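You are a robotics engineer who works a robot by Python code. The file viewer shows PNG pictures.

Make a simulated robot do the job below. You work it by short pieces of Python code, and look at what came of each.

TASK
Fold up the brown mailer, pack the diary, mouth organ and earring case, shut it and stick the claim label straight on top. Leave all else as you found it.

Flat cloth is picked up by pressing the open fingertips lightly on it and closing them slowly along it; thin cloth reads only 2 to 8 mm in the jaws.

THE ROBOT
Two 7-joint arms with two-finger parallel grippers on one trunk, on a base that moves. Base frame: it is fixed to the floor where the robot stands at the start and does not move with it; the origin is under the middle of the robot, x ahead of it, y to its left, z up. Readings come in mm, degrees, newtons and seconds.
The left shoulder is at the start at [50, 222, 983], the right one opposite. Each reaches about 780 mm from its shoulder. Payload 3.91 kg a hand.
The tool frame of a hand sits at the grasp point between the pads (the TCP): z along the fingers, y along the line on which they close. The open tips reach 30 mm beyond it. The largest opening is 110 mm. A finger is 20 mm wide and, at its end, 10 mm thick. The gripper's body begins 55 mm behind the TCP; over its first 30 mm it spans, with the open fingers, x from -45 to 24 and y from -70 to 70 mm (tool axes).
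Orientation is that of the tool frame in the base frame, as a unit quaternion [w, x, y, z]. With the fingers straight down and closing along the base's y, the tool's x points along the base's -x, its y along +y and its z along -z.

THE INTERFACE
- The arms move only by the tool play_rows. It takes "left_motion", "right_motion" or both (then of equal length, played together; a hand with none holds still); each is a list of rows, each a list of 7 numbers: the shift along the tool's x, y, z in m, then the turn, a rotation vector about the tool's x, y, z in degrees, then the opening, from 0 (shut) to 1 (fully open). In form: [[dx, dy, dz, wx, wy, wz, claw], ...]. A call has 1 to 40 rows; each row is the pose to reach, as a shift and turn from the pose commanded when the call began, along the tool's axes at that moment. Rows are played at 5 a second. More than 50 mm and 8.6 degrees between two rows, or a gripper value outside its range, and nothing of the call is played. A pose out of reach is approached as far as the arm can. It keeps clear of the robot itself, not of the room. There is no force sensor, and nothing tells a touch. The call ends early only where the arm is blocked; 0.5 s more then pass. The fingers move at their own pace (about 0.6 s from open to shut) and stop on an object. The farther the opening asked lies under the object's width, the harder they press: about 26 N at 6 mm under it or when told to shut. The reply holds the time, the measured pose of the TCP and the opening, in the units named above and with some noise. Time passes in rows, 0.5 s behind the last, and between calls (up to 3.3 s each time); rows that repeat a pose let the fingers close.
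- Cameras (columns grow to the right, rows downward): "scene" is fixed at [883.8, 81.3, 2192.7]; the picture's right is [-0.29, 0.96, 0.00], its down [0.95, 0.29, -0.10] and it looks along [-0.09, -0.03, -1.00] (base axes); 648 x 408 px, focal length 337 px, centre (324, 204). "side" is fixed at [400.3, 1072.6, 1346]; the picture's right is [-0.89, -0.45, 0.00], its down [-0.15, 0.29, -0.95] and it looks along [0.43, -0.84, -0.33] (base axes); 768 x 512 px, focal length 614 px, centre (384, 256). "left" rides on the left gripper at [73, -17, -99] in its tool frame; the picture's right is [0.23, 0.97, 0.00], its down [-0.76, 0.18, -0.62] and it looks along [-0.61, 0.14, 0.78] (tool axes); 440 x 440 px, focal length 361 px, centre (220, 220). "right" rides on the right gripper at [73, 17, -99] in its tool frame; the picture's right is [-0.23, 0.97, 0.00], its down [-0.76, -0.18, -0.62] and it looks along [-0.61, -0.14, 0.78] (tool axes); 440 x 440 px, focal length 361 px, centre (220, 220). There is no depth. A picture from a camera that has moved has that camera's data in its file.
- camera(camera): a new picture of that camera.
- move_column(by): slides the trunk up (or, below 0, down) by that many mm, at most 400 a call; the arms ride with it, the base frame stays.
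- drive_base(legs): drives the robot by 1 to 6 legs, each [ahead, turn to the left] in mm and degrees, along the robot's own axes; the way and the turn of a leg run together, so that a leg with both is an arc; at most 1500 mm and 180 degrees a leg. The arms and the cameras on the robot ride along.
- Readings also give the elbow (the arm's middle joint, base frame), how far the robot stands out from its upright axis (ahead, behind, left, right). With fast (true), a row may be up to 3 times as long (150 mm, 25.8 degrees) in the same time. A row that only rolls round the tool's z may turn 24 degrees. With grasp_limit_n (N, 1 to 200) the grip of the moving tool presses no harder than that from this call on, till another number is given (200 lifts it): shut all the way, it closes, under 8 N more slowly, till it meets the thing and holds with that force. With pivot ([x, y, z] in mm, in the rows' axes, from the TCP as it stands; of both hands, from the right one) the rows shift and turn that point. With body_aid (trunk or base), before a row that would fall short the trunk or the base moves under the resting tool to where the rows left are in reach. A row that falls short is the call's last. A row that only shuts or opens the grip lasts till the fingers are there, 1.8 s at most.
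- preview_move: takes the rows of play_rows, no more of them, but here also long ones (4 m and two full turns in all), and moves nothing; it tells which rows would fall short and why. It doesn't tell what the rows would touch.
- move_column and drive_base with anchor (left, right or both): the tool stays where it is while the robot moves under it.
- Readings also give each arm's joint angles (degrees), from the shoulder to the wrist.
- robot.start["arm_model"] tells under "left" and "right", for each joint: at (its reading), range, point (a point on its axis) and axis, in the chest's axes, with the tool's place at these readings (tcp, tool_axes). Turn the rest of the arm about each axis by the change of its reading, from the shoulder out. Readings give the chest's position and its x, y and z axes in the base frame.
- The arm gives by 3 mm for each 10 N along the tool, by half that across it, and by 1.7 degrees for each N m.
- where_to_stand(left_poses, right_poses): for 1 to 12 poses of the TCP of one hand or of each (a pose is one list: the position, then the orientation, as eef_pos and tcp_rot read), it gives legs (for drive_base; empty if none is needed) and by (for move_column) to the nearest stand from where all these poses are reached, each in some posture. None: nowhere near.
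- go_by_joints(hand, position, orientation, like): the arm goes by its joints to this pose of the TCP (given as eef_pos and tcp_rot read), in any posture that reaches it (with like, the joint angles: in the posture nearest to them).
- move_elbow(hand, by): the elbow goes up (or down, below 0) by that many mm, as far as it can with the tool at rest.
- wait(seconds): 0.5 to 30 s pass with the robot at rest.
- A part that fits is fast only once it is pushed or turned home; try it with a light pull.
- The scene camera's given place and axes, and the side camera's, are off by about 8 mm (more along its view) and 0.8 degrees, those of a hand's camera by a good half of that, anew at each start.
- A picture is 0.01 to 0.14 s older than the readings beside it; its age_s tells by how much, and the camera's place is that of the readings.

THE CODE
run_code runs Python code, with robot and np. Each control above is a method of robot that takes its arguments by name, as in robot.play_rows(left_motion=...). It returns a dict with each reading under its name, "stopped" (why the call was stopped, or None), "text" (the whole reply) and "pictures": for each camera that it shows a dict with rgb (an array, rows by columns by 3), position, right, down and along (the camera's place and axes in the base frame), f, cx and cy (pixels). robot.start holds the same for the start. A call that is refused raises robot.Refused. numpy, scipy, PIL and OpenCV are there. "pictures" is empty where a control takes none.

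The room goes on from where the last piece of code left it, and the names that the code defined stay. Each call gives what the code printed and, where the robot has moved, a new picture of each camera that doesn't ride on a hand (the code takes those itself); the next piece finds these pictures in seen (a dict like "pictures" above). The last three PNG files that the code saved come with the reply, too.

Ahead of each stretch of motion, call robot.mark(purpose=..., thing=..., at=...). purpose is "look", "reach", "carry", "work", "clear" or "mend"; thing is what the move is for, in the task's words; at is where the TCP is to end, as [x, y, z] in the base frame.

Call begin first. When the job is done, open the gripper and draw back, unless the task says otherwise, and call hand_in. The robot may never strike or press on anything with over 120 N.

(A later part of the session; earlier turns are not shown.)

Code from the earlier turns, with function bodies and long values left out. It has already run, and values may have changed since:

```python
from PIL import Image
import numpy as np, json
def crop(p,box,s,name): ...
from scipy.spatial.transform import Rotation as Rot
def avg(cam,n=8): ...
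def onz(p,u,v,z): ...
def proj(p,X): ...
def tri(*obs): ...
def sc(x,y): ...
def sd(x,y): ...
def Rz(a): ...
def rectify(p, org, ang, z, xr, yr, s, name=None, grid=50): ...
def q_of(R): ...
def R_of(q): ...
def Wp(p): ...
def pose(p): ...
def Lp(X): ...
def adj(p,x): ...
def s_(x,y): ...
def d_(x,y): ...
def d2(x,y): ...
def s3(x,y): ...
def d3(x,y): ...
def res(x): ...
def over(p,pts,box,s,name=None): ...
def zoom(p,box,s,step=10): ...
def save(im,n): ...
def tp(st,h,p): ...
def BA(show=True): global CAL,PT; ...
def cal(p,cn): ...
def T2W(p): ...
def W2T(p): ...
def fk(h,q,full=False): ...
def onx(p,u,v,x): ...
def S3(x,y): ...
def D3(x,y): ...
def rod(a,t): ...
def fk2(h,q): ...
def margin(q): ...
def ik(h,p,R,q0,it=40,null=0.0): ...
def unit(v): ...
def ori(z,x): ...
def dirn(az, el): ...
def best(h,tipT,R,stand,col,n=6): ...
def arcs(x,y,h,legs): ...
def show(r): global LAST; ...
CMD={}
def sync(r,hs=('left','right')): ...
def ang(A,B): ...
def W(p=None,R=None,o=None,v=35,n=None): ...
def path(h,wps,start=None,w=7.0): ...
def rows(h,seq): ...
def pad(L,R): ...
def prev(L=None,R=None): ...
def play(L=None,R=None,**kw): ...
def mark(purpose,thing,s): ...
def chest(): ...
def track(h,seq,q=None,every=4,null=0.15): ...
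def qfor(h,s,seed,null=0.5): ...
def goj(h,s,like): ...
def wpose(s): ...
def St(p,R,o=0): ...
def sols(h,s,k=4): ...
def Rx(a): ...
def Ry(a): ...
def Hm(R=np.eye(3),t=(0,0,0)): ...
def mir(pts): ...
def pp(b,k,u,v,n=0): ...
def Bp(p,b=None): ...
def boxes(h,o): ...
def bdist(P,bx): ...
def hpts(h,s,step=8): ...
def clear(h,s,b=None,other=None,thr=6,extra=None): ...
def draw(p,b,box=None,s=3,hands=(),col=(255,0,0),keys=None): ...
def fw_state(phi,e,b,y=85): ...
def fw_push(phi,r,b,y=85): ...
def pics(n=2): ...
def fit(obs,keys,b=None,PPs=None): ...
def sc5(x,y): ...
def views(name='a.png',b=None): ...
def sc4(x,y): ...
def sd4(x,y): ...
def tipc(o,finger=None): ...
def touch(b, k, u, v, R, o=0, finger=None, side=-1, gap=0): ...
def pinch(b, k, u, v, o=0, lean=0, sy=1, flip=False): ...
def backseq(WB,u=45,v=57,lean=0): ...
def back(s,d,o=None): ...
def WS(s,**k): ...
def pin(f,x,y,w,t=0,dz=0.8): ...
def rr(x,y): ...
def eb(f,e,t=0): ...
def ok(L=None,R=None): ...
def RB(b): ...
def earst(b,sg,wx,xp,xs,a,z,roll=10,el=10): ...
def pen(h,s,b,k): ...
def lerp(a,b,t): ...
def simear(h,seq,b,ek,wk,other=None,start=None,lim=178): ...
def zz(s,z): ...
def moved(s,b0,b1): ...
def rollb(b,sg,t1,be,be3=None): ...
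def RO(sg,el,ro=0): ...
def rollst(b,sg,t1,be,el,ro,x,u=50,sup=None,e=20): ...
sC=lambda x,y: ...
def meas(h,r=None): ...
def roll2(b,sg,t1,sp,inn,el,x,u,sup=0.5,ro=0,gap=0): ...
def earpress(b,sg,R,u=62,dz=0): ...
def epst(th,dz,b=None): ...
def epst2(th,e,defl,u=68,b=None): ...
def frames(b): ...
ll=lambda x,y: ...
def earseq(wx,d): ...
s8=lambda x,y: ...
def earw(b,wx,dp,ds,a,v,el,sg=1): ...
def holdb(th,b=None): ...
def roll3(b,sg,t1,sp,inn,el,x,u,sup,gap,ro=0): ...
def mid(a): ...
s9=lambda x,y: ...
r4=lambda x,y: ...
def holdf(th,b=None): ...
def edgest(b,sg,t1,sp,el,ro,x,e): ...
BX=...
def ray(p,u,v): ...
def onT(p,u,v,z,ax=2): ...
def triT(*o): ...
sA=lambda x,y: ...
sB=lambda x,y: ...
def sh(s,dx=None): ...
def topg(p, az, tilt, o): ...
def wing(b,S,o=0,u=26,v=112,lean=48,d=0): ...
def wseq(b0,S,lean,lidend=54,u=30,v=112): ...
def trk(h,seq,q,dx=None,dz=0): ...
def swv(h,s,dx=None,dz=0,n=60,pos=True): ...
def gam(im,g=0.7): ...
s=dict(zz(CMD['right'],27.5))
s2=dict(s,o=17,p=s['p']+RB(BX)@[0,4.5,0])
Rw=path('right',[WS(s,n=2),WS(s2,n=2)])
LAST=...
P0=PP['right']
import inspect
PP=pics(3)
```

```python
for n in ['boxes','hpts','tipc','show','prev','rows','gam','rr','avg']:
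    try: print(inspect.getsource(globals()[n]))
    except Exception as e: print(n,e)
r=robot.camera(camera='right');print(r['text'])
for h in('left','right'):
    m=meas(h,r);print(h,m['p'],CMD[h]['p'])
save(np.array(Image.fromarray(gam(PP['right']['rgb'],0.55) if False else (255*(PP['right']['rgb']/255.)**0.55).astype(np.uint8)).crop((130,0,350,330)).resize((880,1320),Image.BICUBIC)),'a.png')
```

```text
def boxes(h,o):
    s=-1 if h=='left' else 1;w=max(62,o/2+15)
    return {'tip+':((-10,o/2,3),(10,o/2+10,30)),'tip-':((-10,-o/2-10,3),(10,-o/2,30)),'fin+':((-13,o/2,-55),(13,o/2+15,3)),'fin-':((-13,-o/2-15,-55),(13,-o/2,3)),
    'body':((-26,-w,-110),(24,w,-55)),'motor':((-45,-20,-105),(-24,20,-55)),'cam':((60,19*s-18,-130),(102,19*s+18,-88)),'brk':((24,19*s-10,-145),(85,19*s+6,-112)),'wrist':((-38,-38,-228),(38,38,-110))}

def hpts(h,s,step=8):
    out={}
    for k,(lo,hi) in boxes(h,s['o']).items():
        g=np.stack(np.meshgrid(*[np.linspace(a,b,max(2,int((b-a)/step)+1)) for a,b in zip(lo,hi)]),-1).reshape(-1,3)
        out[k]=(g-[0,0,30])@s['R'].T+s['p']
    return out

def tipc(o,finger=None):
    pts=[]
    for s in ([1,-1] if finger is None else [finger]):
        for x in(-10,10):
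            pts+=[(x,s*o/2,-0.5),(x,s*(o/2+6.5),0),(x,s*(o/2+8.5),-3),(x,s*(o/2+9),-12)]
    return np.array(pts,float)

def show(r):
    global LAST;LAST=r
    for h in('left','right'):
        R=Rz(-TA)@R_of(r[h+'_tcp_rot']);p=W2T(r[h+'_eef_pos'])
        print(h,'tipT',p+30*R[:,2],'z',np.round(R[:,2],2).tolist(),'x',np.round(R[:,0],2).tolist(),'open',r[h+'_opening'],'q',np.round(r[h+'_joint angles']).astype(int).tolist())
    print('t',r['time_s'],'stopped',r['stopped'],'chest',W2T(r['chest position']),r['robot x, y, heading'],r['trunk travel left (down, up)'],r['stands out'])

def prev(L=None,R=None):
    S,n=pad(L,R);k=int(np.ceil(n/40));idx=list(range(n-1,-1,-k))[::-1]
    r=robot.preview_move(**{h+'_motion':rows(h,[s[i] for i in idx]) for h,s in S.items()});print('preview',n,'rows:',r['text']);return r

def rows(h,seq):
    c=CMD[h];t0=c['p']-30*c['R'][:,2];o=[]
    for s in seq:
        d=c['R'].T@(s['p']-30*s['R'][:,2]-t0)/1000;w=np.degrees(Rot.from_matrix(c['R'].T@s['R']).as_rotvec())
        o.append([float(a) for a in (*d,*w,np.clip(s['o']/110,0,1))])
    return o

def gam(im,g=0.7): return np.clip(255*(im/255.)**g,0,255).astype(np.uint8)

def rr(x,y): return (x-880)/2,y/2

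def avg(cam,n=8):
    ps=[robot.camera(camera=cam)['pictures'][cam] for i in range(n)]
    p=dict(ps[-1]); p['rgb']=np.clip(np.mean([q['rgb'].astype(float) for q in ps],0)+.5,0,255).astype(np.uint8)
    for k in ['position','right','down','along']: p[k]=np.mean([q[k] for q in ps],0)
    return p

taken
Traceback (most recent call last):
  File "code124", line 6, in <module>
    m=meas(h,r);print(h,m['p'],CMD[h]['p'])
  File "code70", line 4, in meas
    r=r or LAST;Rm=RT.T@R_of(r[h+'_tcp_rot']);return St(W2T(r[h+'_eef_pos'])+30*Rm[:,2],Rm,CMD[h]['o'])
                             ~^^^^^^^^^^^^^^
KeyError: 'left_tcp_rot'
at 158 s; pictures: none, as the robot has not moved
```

```python
show(LAST)
save(np.array(Image.fromarray(gam(PP['right']['rgb'],0.55)).crop((130,0,350,330)).resize((880,1320),Image.BICUBIC)),'a.png')
def palmst(b,sg,xp,al,zp,o,y=123.25,lean=0):
    # hand pitched al deg toward the robot; palm's near edge (tool 24,0,-55) at box (xp,sg*y), height zp (T)
    R=RB(b)@Rx(sg*-lean)@Ry(-al)@RO(sg,90,0)
    P=Bp((xp,sg*y,0),b);P[2]=zp
    return St(P-R@np.array([24,0,-85.]),R,o)
def palmpt(s): return s['p']+s['R']@np.array([24,0,-85.])
def loaded(s,pt,F):
    # commanded pose that leaves the hand at s while it pushes with force F (T axes) at point pt
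    R=s['R'];tcp=s['p']-30*R[:,2];f=R.T@F;d=R@(f*[0.15,0.15,0.3]);M=np.cross(pt-tcp,F)/1000
    R2=Rot.from_rotvec(np.radians(1.7*M)).as_matrix()@R
    return St(tcp+d+30*R2[:,2],R2,s['o'])
def wrench(h,r=None):
    m=meas(h,r);c=CMD[h];d=(c['p']-30*c['R'][:,2])-(m['p']-30*m['R'][:,2]);f=m['R']@((m['R'].T@d)/[0.15,0.15,0.3])
    return f.round(0),(np.degrees(Rot.from_matrix(c['R']@m['R'].T).as_rotvec())/1.7).round(1)
for al in (22,25,28):
  for xp in(-15,-28,-40):
    s=palmst(BX,-1,xp,al,79.75,8.6);print(al,xp,s['p'],s['R'][:,2].round(2),clear('right',s,dict(BX,outL=55,spL=50,inL=55),CMD['left'],thr=6))
print(RO(-1,90,0))
```

```text
left tipT [ 20.8 376.2  95.1] z [0.0, -0.0, -1.0] x [-0.99, -0.14, -0.0] open 43.3 q [63, 28, -76, 115, -111, 100, -90]
right tipT [ 59.9 131.1  27.5] z [-0.0, 0.01, -1.0] x [-0.99, -0.15, 0.0] open 17.8 q [64, 48, -86, 110, -112, 81, -126]
t 157.6 stopped None chest [-330.3  313.9  390.3] [210.1, -230.8, -22.4] [-450.0, 32.0] [436.0, 293.0, 406.0, 490.0]
22 -15 [ 87.1 133.1   9.9] [ 0.4  0.1 -0.9] tip+/base:3 tip-/base:3 tip+/eBR:5 tip-/eBR:4 fin+/eBR:5 fin-/eBR:4 tip-/outR:1 fin-/outR:1 body/outR:1 fin+/spR:1 fin-/spR:1 body/spR:1 tip+/inR:1 fin+/inR:1 body/inR:1
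22 -28 [ 74.2 131.2   9.9] [ 0.4  0.1 -0.9] tip+/base:3 tip-/base:3 fin+/eFR:5 fin-/eFR:4 body/eFR:5 tip+/eBR:5 tip-/eBR:4 fin+/eBR:5 fin-/eBR:4 tip-/outR:1 fin-/outR:1 body/outR:2 fin+/spR:1 fin-/spR:1 body/spR:2 tip+/inR:1 fin+/inR:1 body/inR:1
22 -40 [ 62.4 129.4   9.9] [ 0.4  0.1 -0.9] tip+/base:3 tip-/base:3 tip+/eFR:5 tip-/eFR:4 fin+/eFR:5 fin-/eFR:4 body/eFR:3 tip+/eBR:5 tip-/eBR:4 fin+/eBR:5 fin-/eBR:4 tip-/outR:1 fin-/outR:1 body/outR:2 fin+/spR:1 fin-/spR:1 body/spR:1 tip+/inR:1 fin+/inR:1 body/inR:1
25 -15 [ 90.6 133.6  12.9] [ 0.4  0.1 -0.9] tip+/base:5 tip-/base:5 cam/front:3 cam/eFR:5 tip+/eBR:5 tip-/eBR:4 fin+/eBR:5 fin-/eBR:4 tip-/outR:1 fin-/outR:1 body/outR:1 fin+/spR:1 fin-/spR:1 body/spR:1 tip+/inR:1 fin+/inR:1 body/inR:1
25 -28 [ 77.8 131.7  12.9] [ 0.4  0.1 -0.9] tip+/base:6 tip-/base:5 fin+/eFR:5 fin-/eFR:4 body/eFR:5 tip+/eBR:5 tip-/eBR:4 fin+/eBR:5 fin-/eBR:4 tip-/outR:1 fin-/outR:1 body/outR:2 fin+/spR:1 fin-/spR:1 body/spR:2 tip+/inR:1 fin+/inR:1 body/inR:1
25 -40 [ 65.9 129.9  12.9] [ 0.4  0.1 -0.9] tip+/base:5 tip-/base:5 tip-/eFR:6 fin+/eFR:5 fin-/eFR:4 body/eFR:3 tip+/eBR:5 tip-/eBR:4 fin+/eBR:5 fin-/eBR:4 tip-/outR:1 fin-/outR:1 body/outR:2 fin+/spR:1 fin-/spR:1 body/spR:1 tip+/inR:1 fin+/inR:1 body/inR:1
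28 -15 [ 94.  134.1  16. ] [ 0.5  0.1 -0.9] cam/front:0 cam/eFR:2 tip+/eBR:5 tip-/eBR:4 fin+/eBR:5 fin-/eBR:4 tip-/outR:1 fin-/outR:1 body/outR:1 cam/outR:5 fin+/spR:1 fin-/spR:1 body/spR:1 cam/spR:4 tip+/inR:1 fin+/inR:1 body/inR:1 cam/inR:4
28 -28 [ 81.1 132.2  16. ] [ 0.5  0.1 -0.9] fin+/eFR:5 fin-/eFR:4 body/eFR:5 tip+/eBR:5 tip-/eBR:4 fin+/eBR:5 fin-/eBR:4 tip-/outR:1 fin-/outR:1 body/outR:2 fin+/spR:1 fin-/spR:1 body/spR:2 tip+/inR:1 fin+/inR:1 body/inR:1
28 -40 [ 69.3 130.4  16. ] [ 0.5  0.1 -0.9] fin+/eFR:5 fin-/eFR:4 body/eFR:3 tip+/eBR:5 tip-/eBR:4 fin+/eBR:5 fin-/eBR:4 tip-/outR:1 fin-/outR:1 body/outR:2 fin+/spR:1 fin-/spR:1 body/spR:1 tip+/inR:1 fin+/inR:1 body/inR:1
[[-1.  0.  0.]
 [ 0.  1.  0.]
 [ 0.  0. -1.]]
at 158 s; pictures: a.png
```

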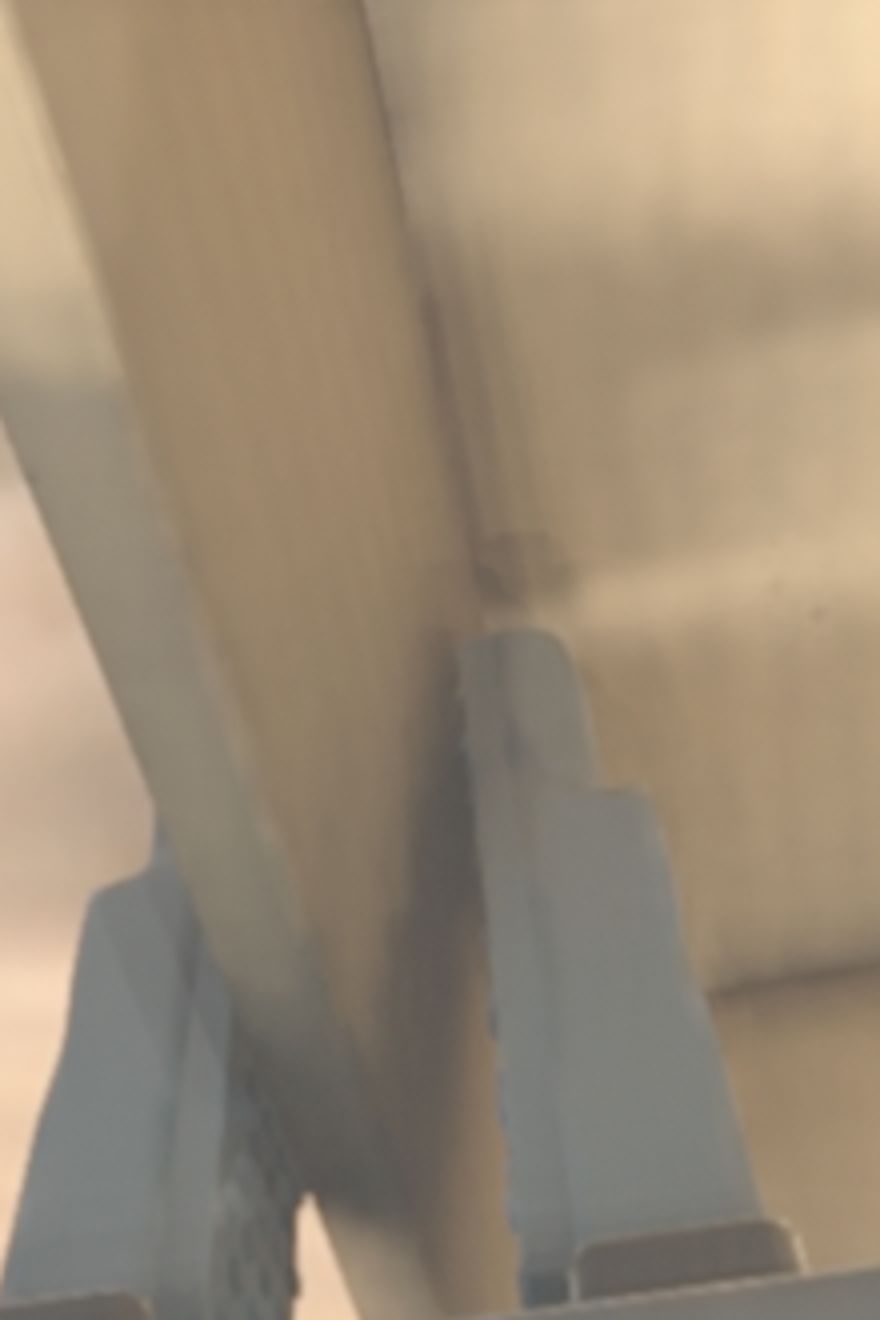

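```python
sync(LAST,['left'])
ex=RB(BX)[:,0]
b2=dict(BX,x=BX['x']+26*ex[0],y=BX['y']+26*ex[1])
c=CMD['right']
s1=St(c['p']+35*ex,c['R'],17);s1['p'][2]=3.0
def pitch(s,al,piv,b):
    Rr=RB(b)@Ry(-al)@RB(b).T;P=s['p']+s['R']@np.array(piv,float)
    return St(P+Rr@(s['p']-P),Rr@s['R'],s['o'])
s2=pitch(s1,17,(10,0,0),BX);print(palmpt(s2))
s3=pitch(s2,7,(24,0,-85),BX);s3['p'][2]+=79-palmpt(s3)[2]
s4=dict(s3,p=s3['p']+[0,0,3.0]);print(s3['p'],palmpt(s3))
Rr=path('right',[WS(s1,n=3),WS(s2,n=3),WS(s3,n=2),WS(s4,n=1)])
if ok(None,Rr):
    mark('work','right side wall of the mailer',s4)
    LAST=play(None,Rr)
    LAST=play(None,[dict(s4,o=0)],grasp_limit_n=14)
    print(wrench('right'),palmpt(meas('right')))
    PP=pics(2);views(b=dict(b2,outL=55,spL=50,inL=55))
```

```text
[ 45.1 130.7  80.2]
[100.9 139.   11.1] [ 45.1 130.7  79. ]
preview 9 rows: every row is in reach
TEXT ["right joints allow a turn about the tool's z of: [330.0, -90.0]"]
left tipT [ 20.8 376.3  94.6] z [0.0, -0.0, -1.0] x [-0.99, -0.14, -0.0] open 43.3 q [63, 28, -76, 115, -111, 100, -90]
right tipT [102.6 139.4  14.8] z [0.4, 0.07, -0.92] x [-0.91, -0.13, -0.4] open 17.2 q [58, 51, -88, 116, -141, 67, -114]
t 159.7 stopped None chest [-330.2  314.   390.2] [210.1, -230.8, -22.4] [-450.0, 32.0] [443.0, 293.0, 406.0, 501.0]
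 err right [1.7 0.5 0.7] 0.5
TEXT ["right joints allow a turn about the tool's z of: [330.0, -90.0]"]
left tipT [ 20.6 376.2  94.8] z [0.0, -0.0, -1.0] x [-0.99, -0.14, -0.0] open 43.3 q [63, 28, -76, 115, -111, 100, -90]
right tipT [100.6 138.3  14.5] z [0.4, 0.07, -0.91] x [-0.9, -0.13, -0.41] open 8.9 q [58, 51, -88, 116, -141, 66, -114]
t 160.5 stopped None chest [-330.5  314.1  390.3] [210.1, -230.8, -22.4] [-450.0, 32.0] [442.0, 293.0, 406.0, 502.0]
 err right [-0.3 -0.6  0.4] 0.7
(array([ 1.,  6., -1.]), array([-0.3, -0. , -0.3])) [ 44.9 129.   82.4]
at 161 s; pictures: scene, side, a.png, b.png
```

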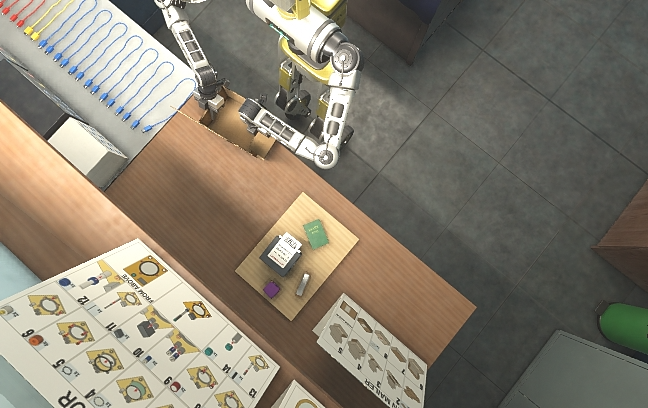

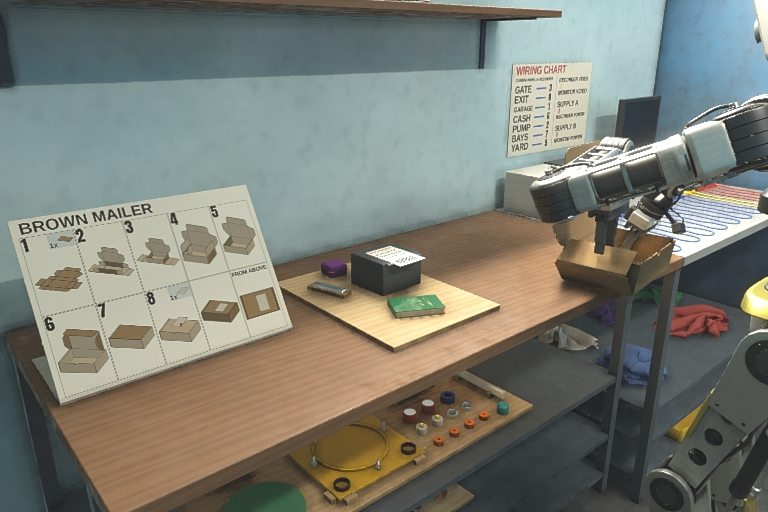

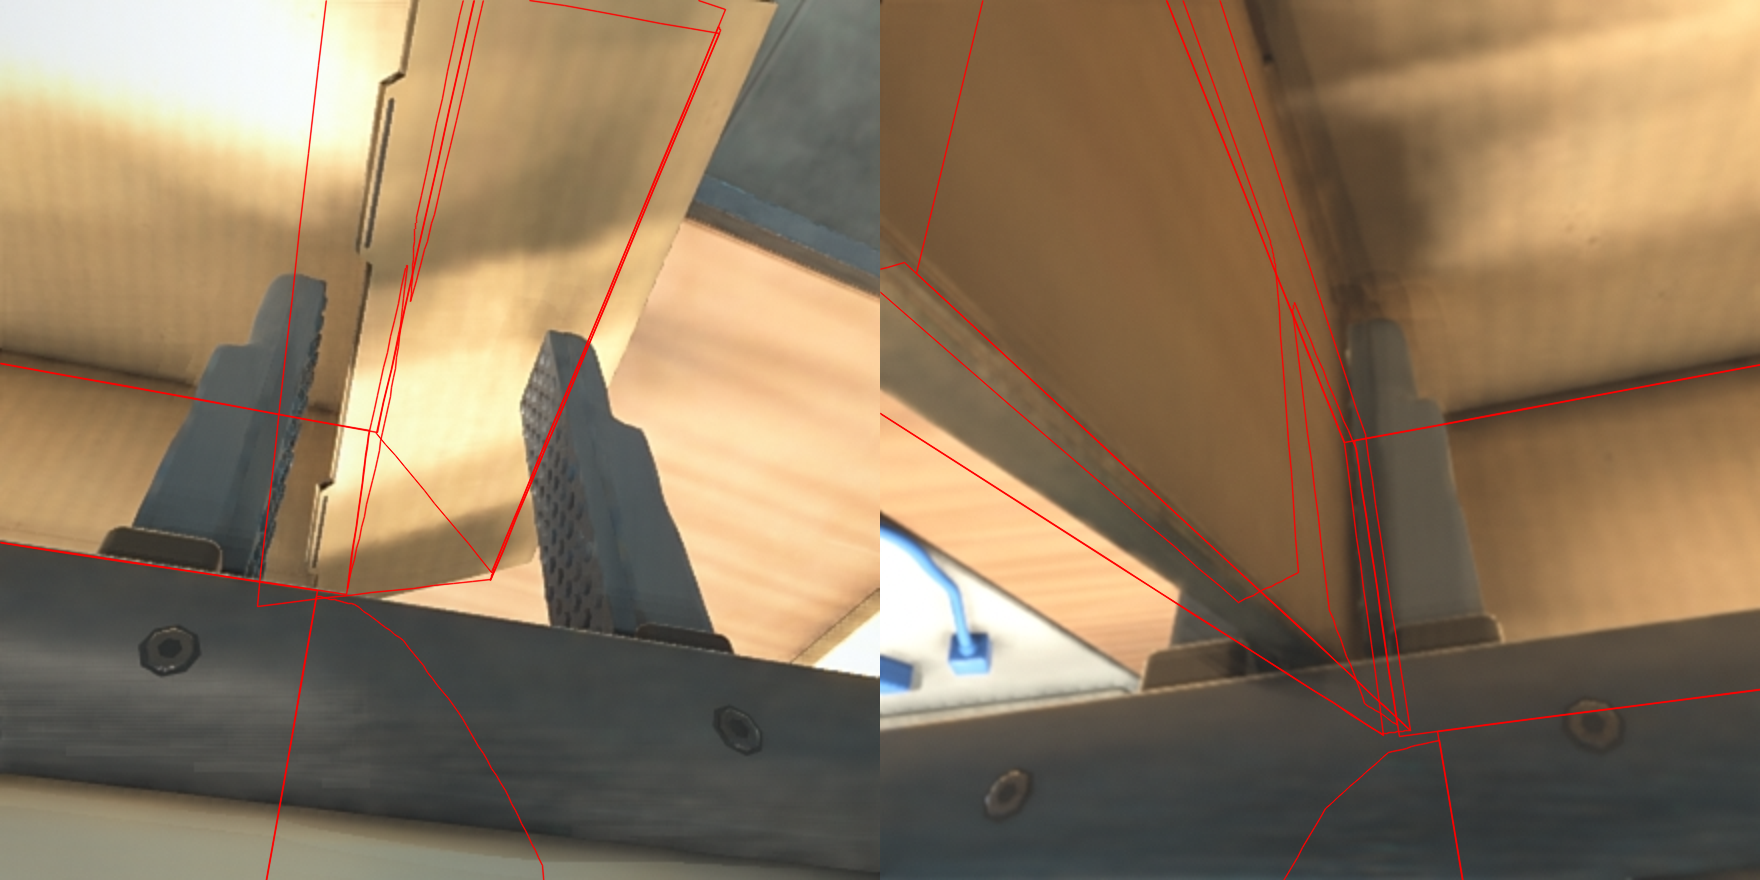

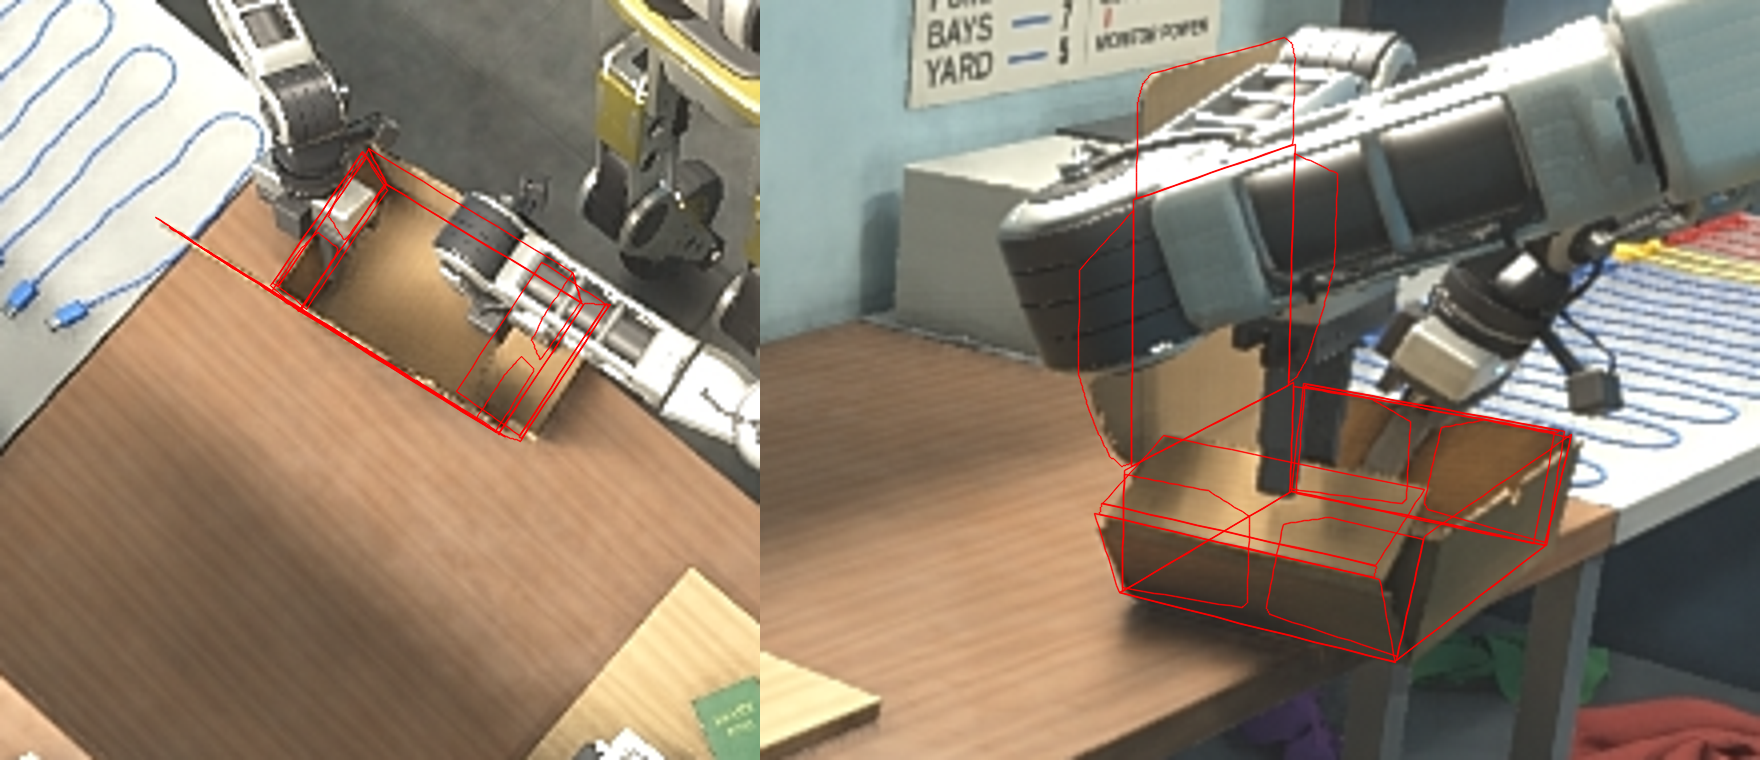

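```python
PP=pics(6)
def zoom(c,box,s,g=0.6): 
    im=Image.fromarray(gam(PP[c]['rgb'],g)).crop(box);return np.array(im.resize((im.width*s,im.height*s),Image.BICUBIC))
save(np.hstack([zoom('right',(150,0,290,240),6),zoom('left',(140,0,260,240),6,1.2)]),'a.png')
save(zoom('side',(540,190,700,310),9,0.7),'b.png')
before=PP['right']
```

```text
at 161 s; pictures: a.png, b.png
```

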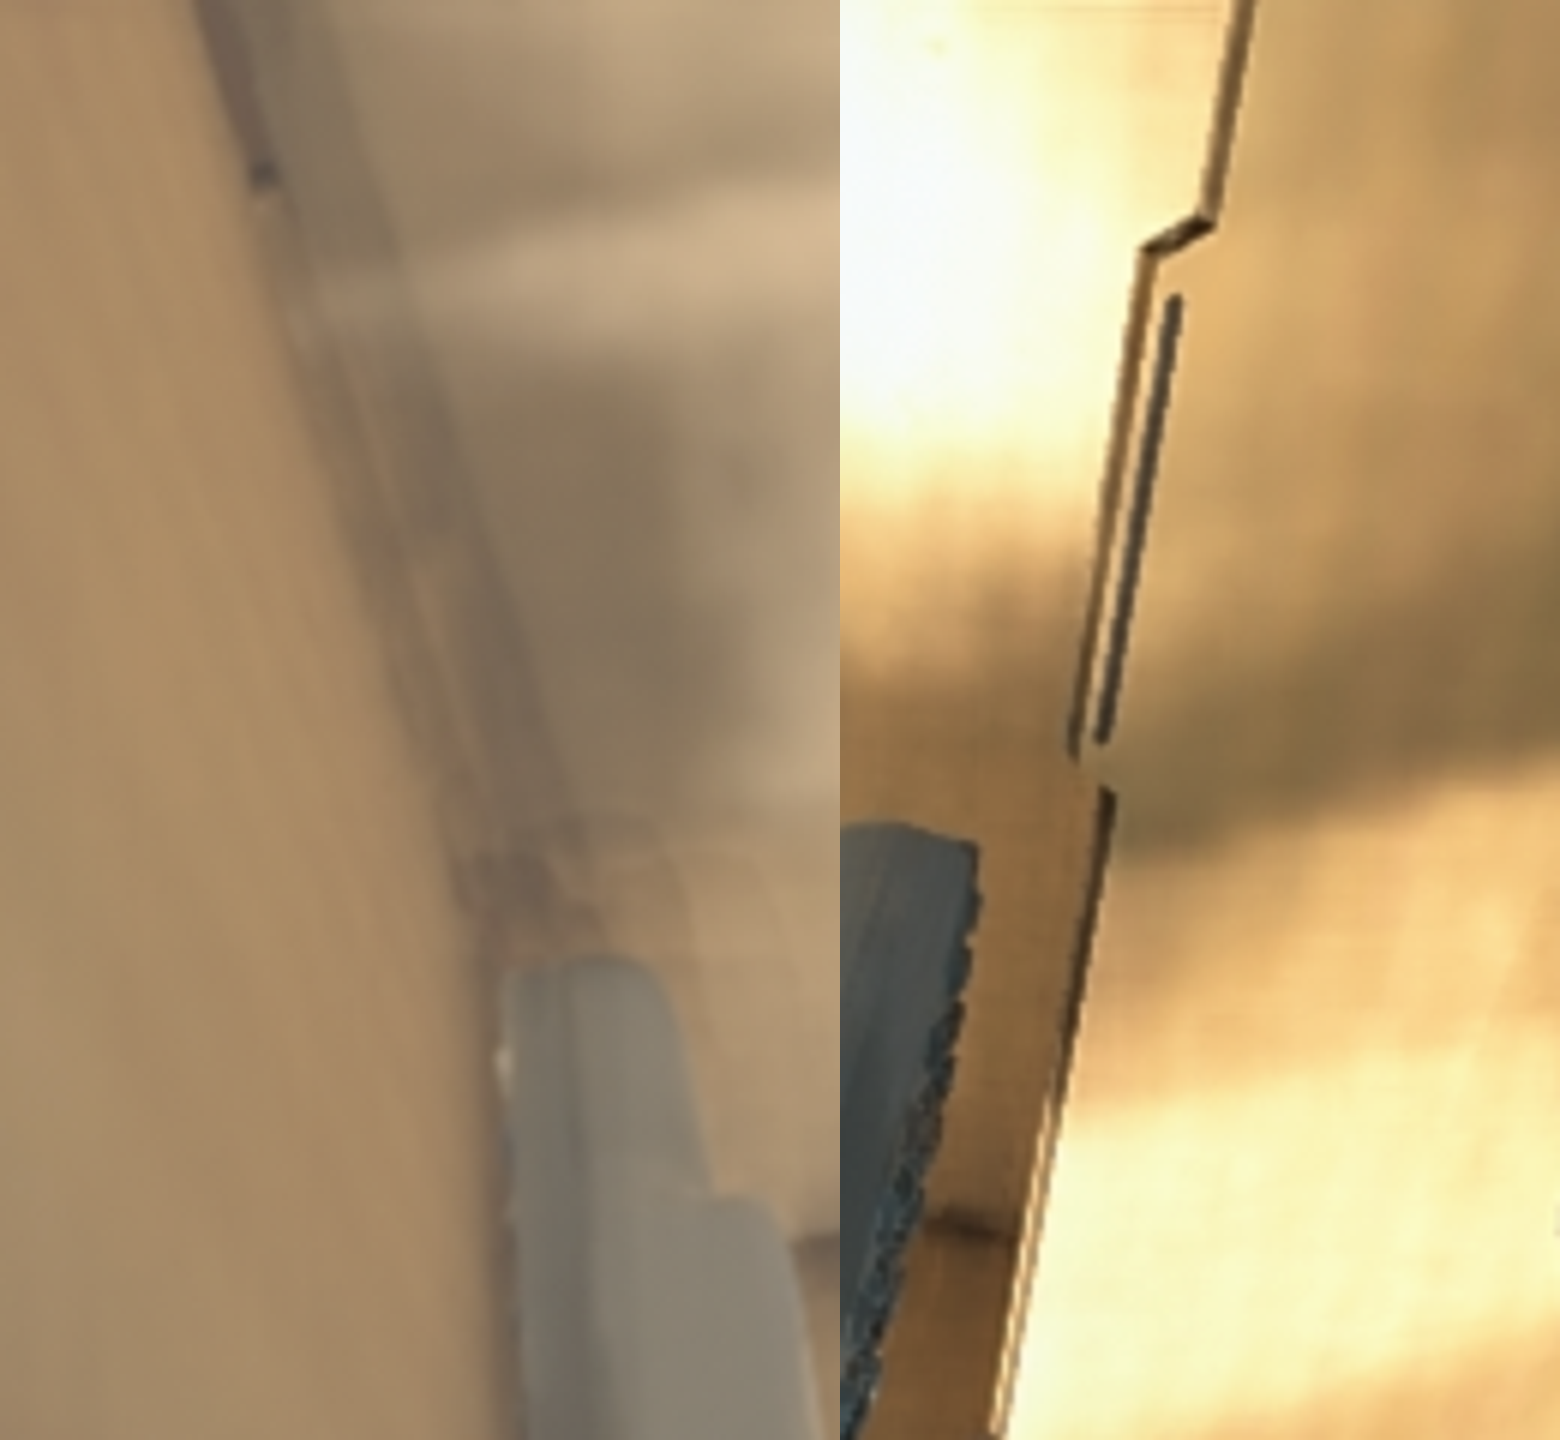

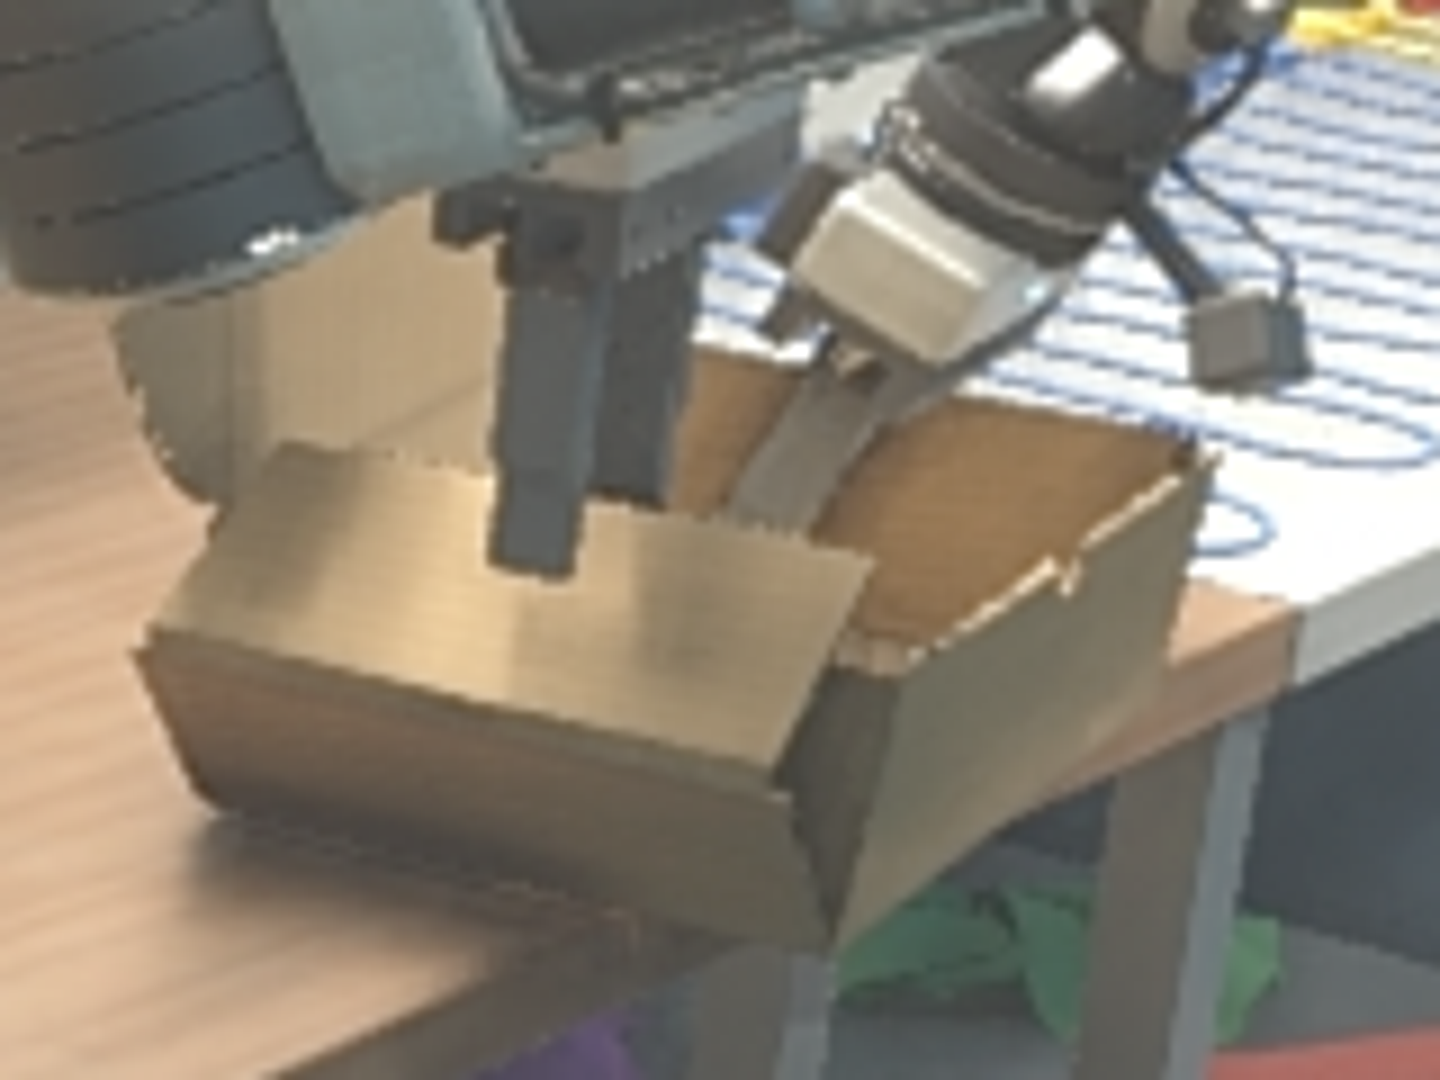

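```python
s5=dict(CMD['right']);s5['p']=s5['p']+[0,0,79.75-palmpt(s5)[2]]
s6=loaded(s5,palmpt(s5),np.array([0,0,-50.]))
Rr=path('right',[WS(s6,n=4)])
if ok(None,Rr):
    mark('work','right side wall of the mailer',s5)
    LAST=play(None,Rr)
    print(wrench('right'),palmpt(meas('right')))
    PP=pics(4)
    a=zoom('right',(150,0,290,240),5);PP0=PP['right'];PP['right']=before;b=zoom('right',(150,0,290,240),5);PP['right']=PP0
    save(np.hstack([b,a]),'a.png');save(zoom('side',(540,190,700,310),7,0.7),'b.png')
```

```text
preview 4 rows: every row is in reach
TEXT ["right joints allow a turn about the tool's z of: [320.0, -100.0]"]
left tipT [ 18.2 376.3  95.2] z [0.0, -0.01, -1.0] x [-0.99, -0.14, -0.0] open 43.3 q [63, 28, -76, 115, -112, 100, -90]
right tipT [104.2 140.1  12.3] z [0.44, 0.07, -0.89] x [-0.88, -0.13, -0.45] open 9.2 q [56, 51, -88, 116, -145, 65, -113]
t 161.6 stopped None chest [-333.1  314.2  390. ] [210.0, -230.8, -22.4] [-450.0, 32.0] [445.0, 293.0, 406.0, 501.0]
 err right [-1.2  0.5 13.3] 1.3
(array([-14.,  -6., -54.]), array([ 0.1, -0.7, -0.2])) [ 45.5 131.   77.6]
at 164 s; pictures: scene, side, a.png, b.png
```

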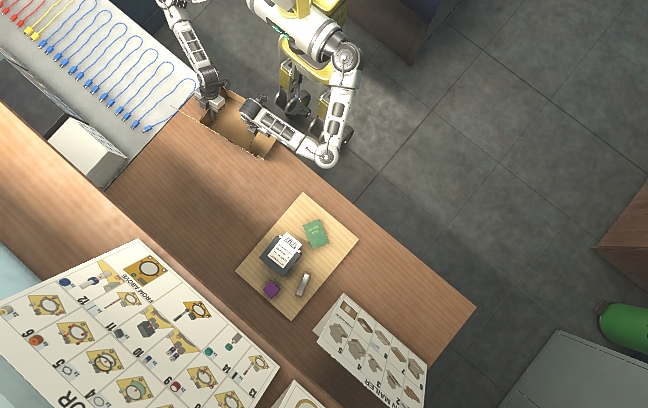

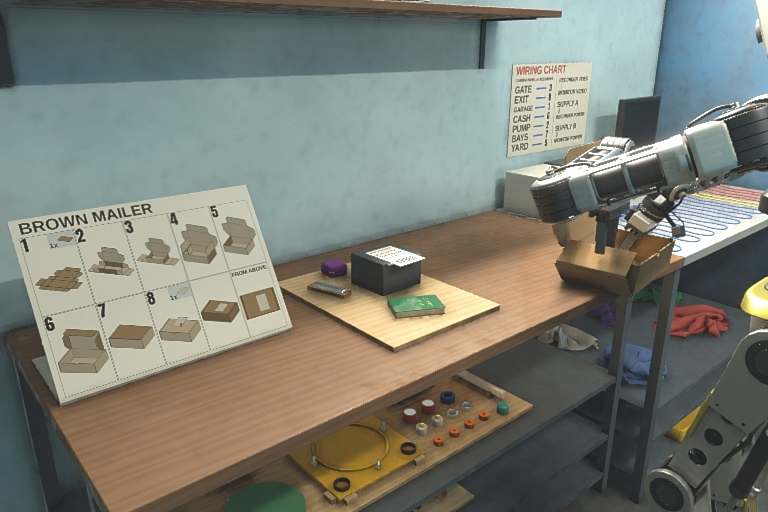

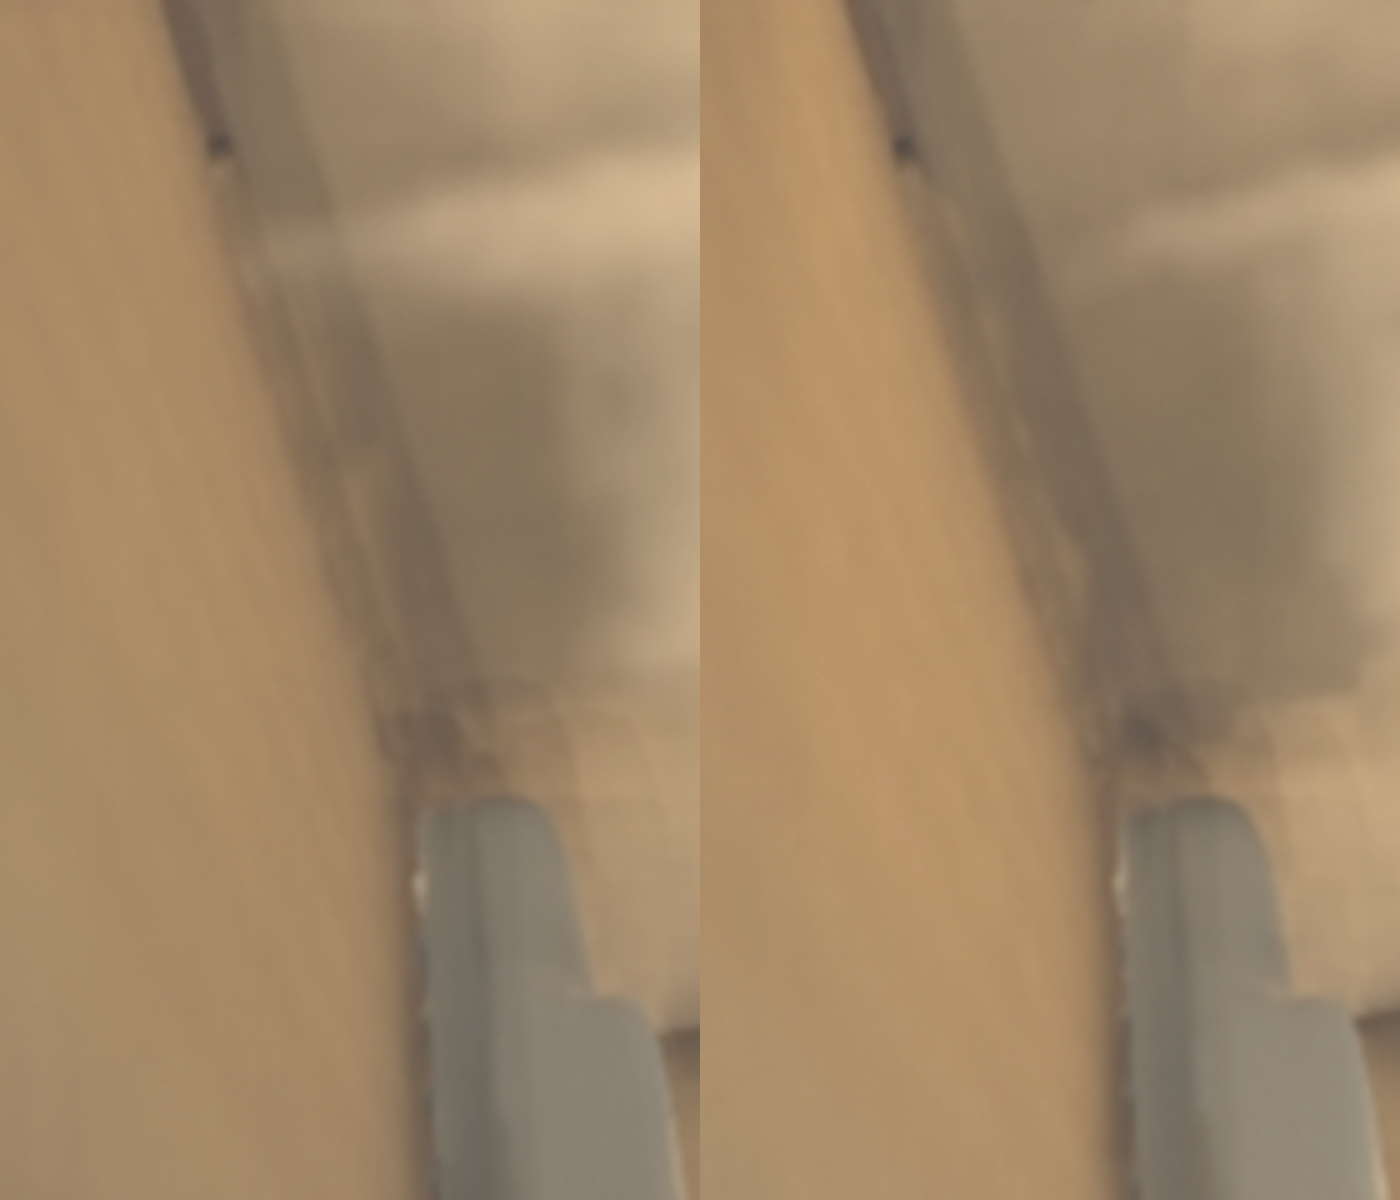

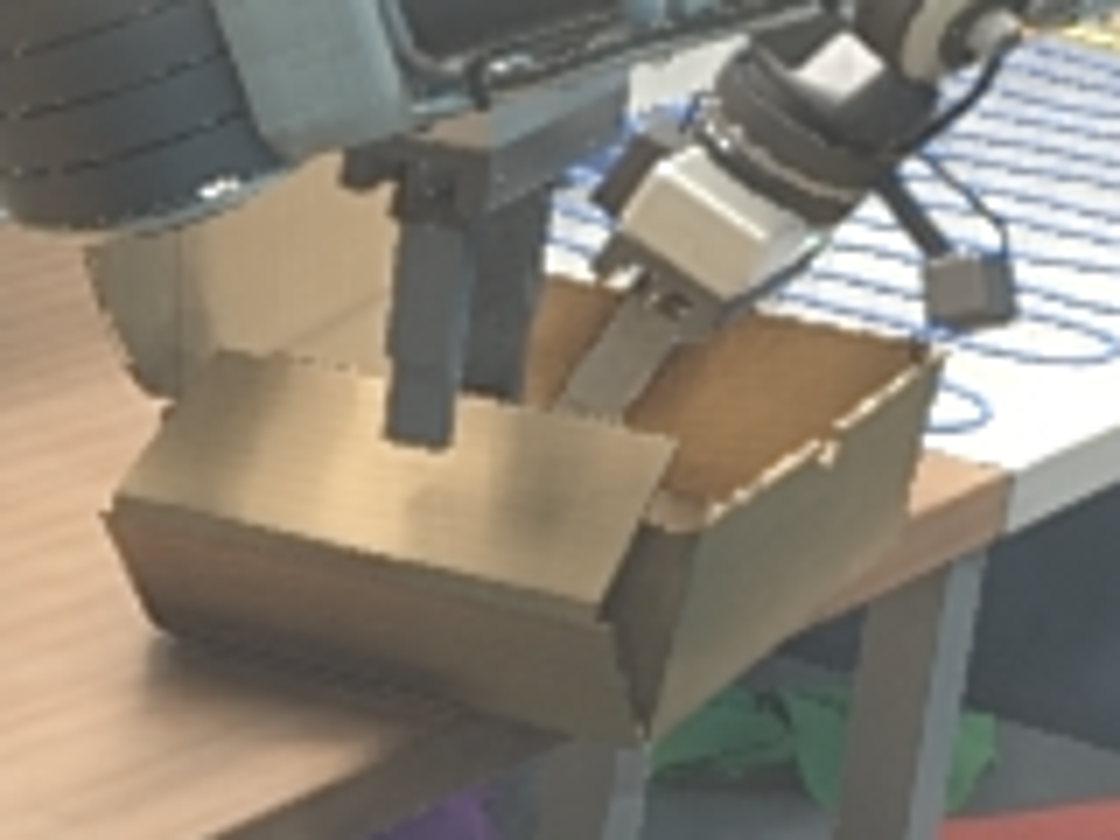

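```python
s7=dict(s5,p=s5['p']+[0,0,3.5],o=0);s8=dict(s7,o=20)
Rr=path('right',[WS(s7,n=2),WS(s8,n=1)])
if ok(None,Rr):
    mark('work','right side wall of the mailer',s8)
    LAST=play(None,Rr)
    print(wrench('right'),palmpt(meas('right')))
    PP=pics(4)
    save(np.hstack([zoom('right',(0,0,440,440),2,0.7),np.array(Image.fromarray(zoom('right',(150,0,290,240),5)).resize((513,880)))]),'a.png');save(zoom('side',(540,190,700,310),7,0.7),'b.png')
```

```text
preview 3 rows: every row is in reach
TEXT ["right joints allow a turn about the tool's z of: [330.0, -90.0]"]
left tipT [ 20.  376.7  95.9] z [0.0, -0.0, -1.0] x [-0.99, -0.14, -0.0] open 43.3 q [63, 28, -76, 115, -111, 100, -90]
right tipT [102.3 136.9  15.3] z [0.4, 0.07, -0.91] x [-0.9, -0.14, -0.41] open 19.3 q [58, 51, -88, 116, -141, 67, -115]
t 164.6 stopped None chest [-331.3  314.   391.7] [210.1, -230.8, -22.4] [-450.0, 32.0] [444.0, 293.0, 406.0, 502.0]
 err right [ 1.4 -2.1 -0.1] 0.4
(array([-8., 15., -1.]), array([-0.1,  0. , -0.2])) [ 46.4 128.   83.2]
at 165 s; pictures: scene, side, a.png, b.png
```

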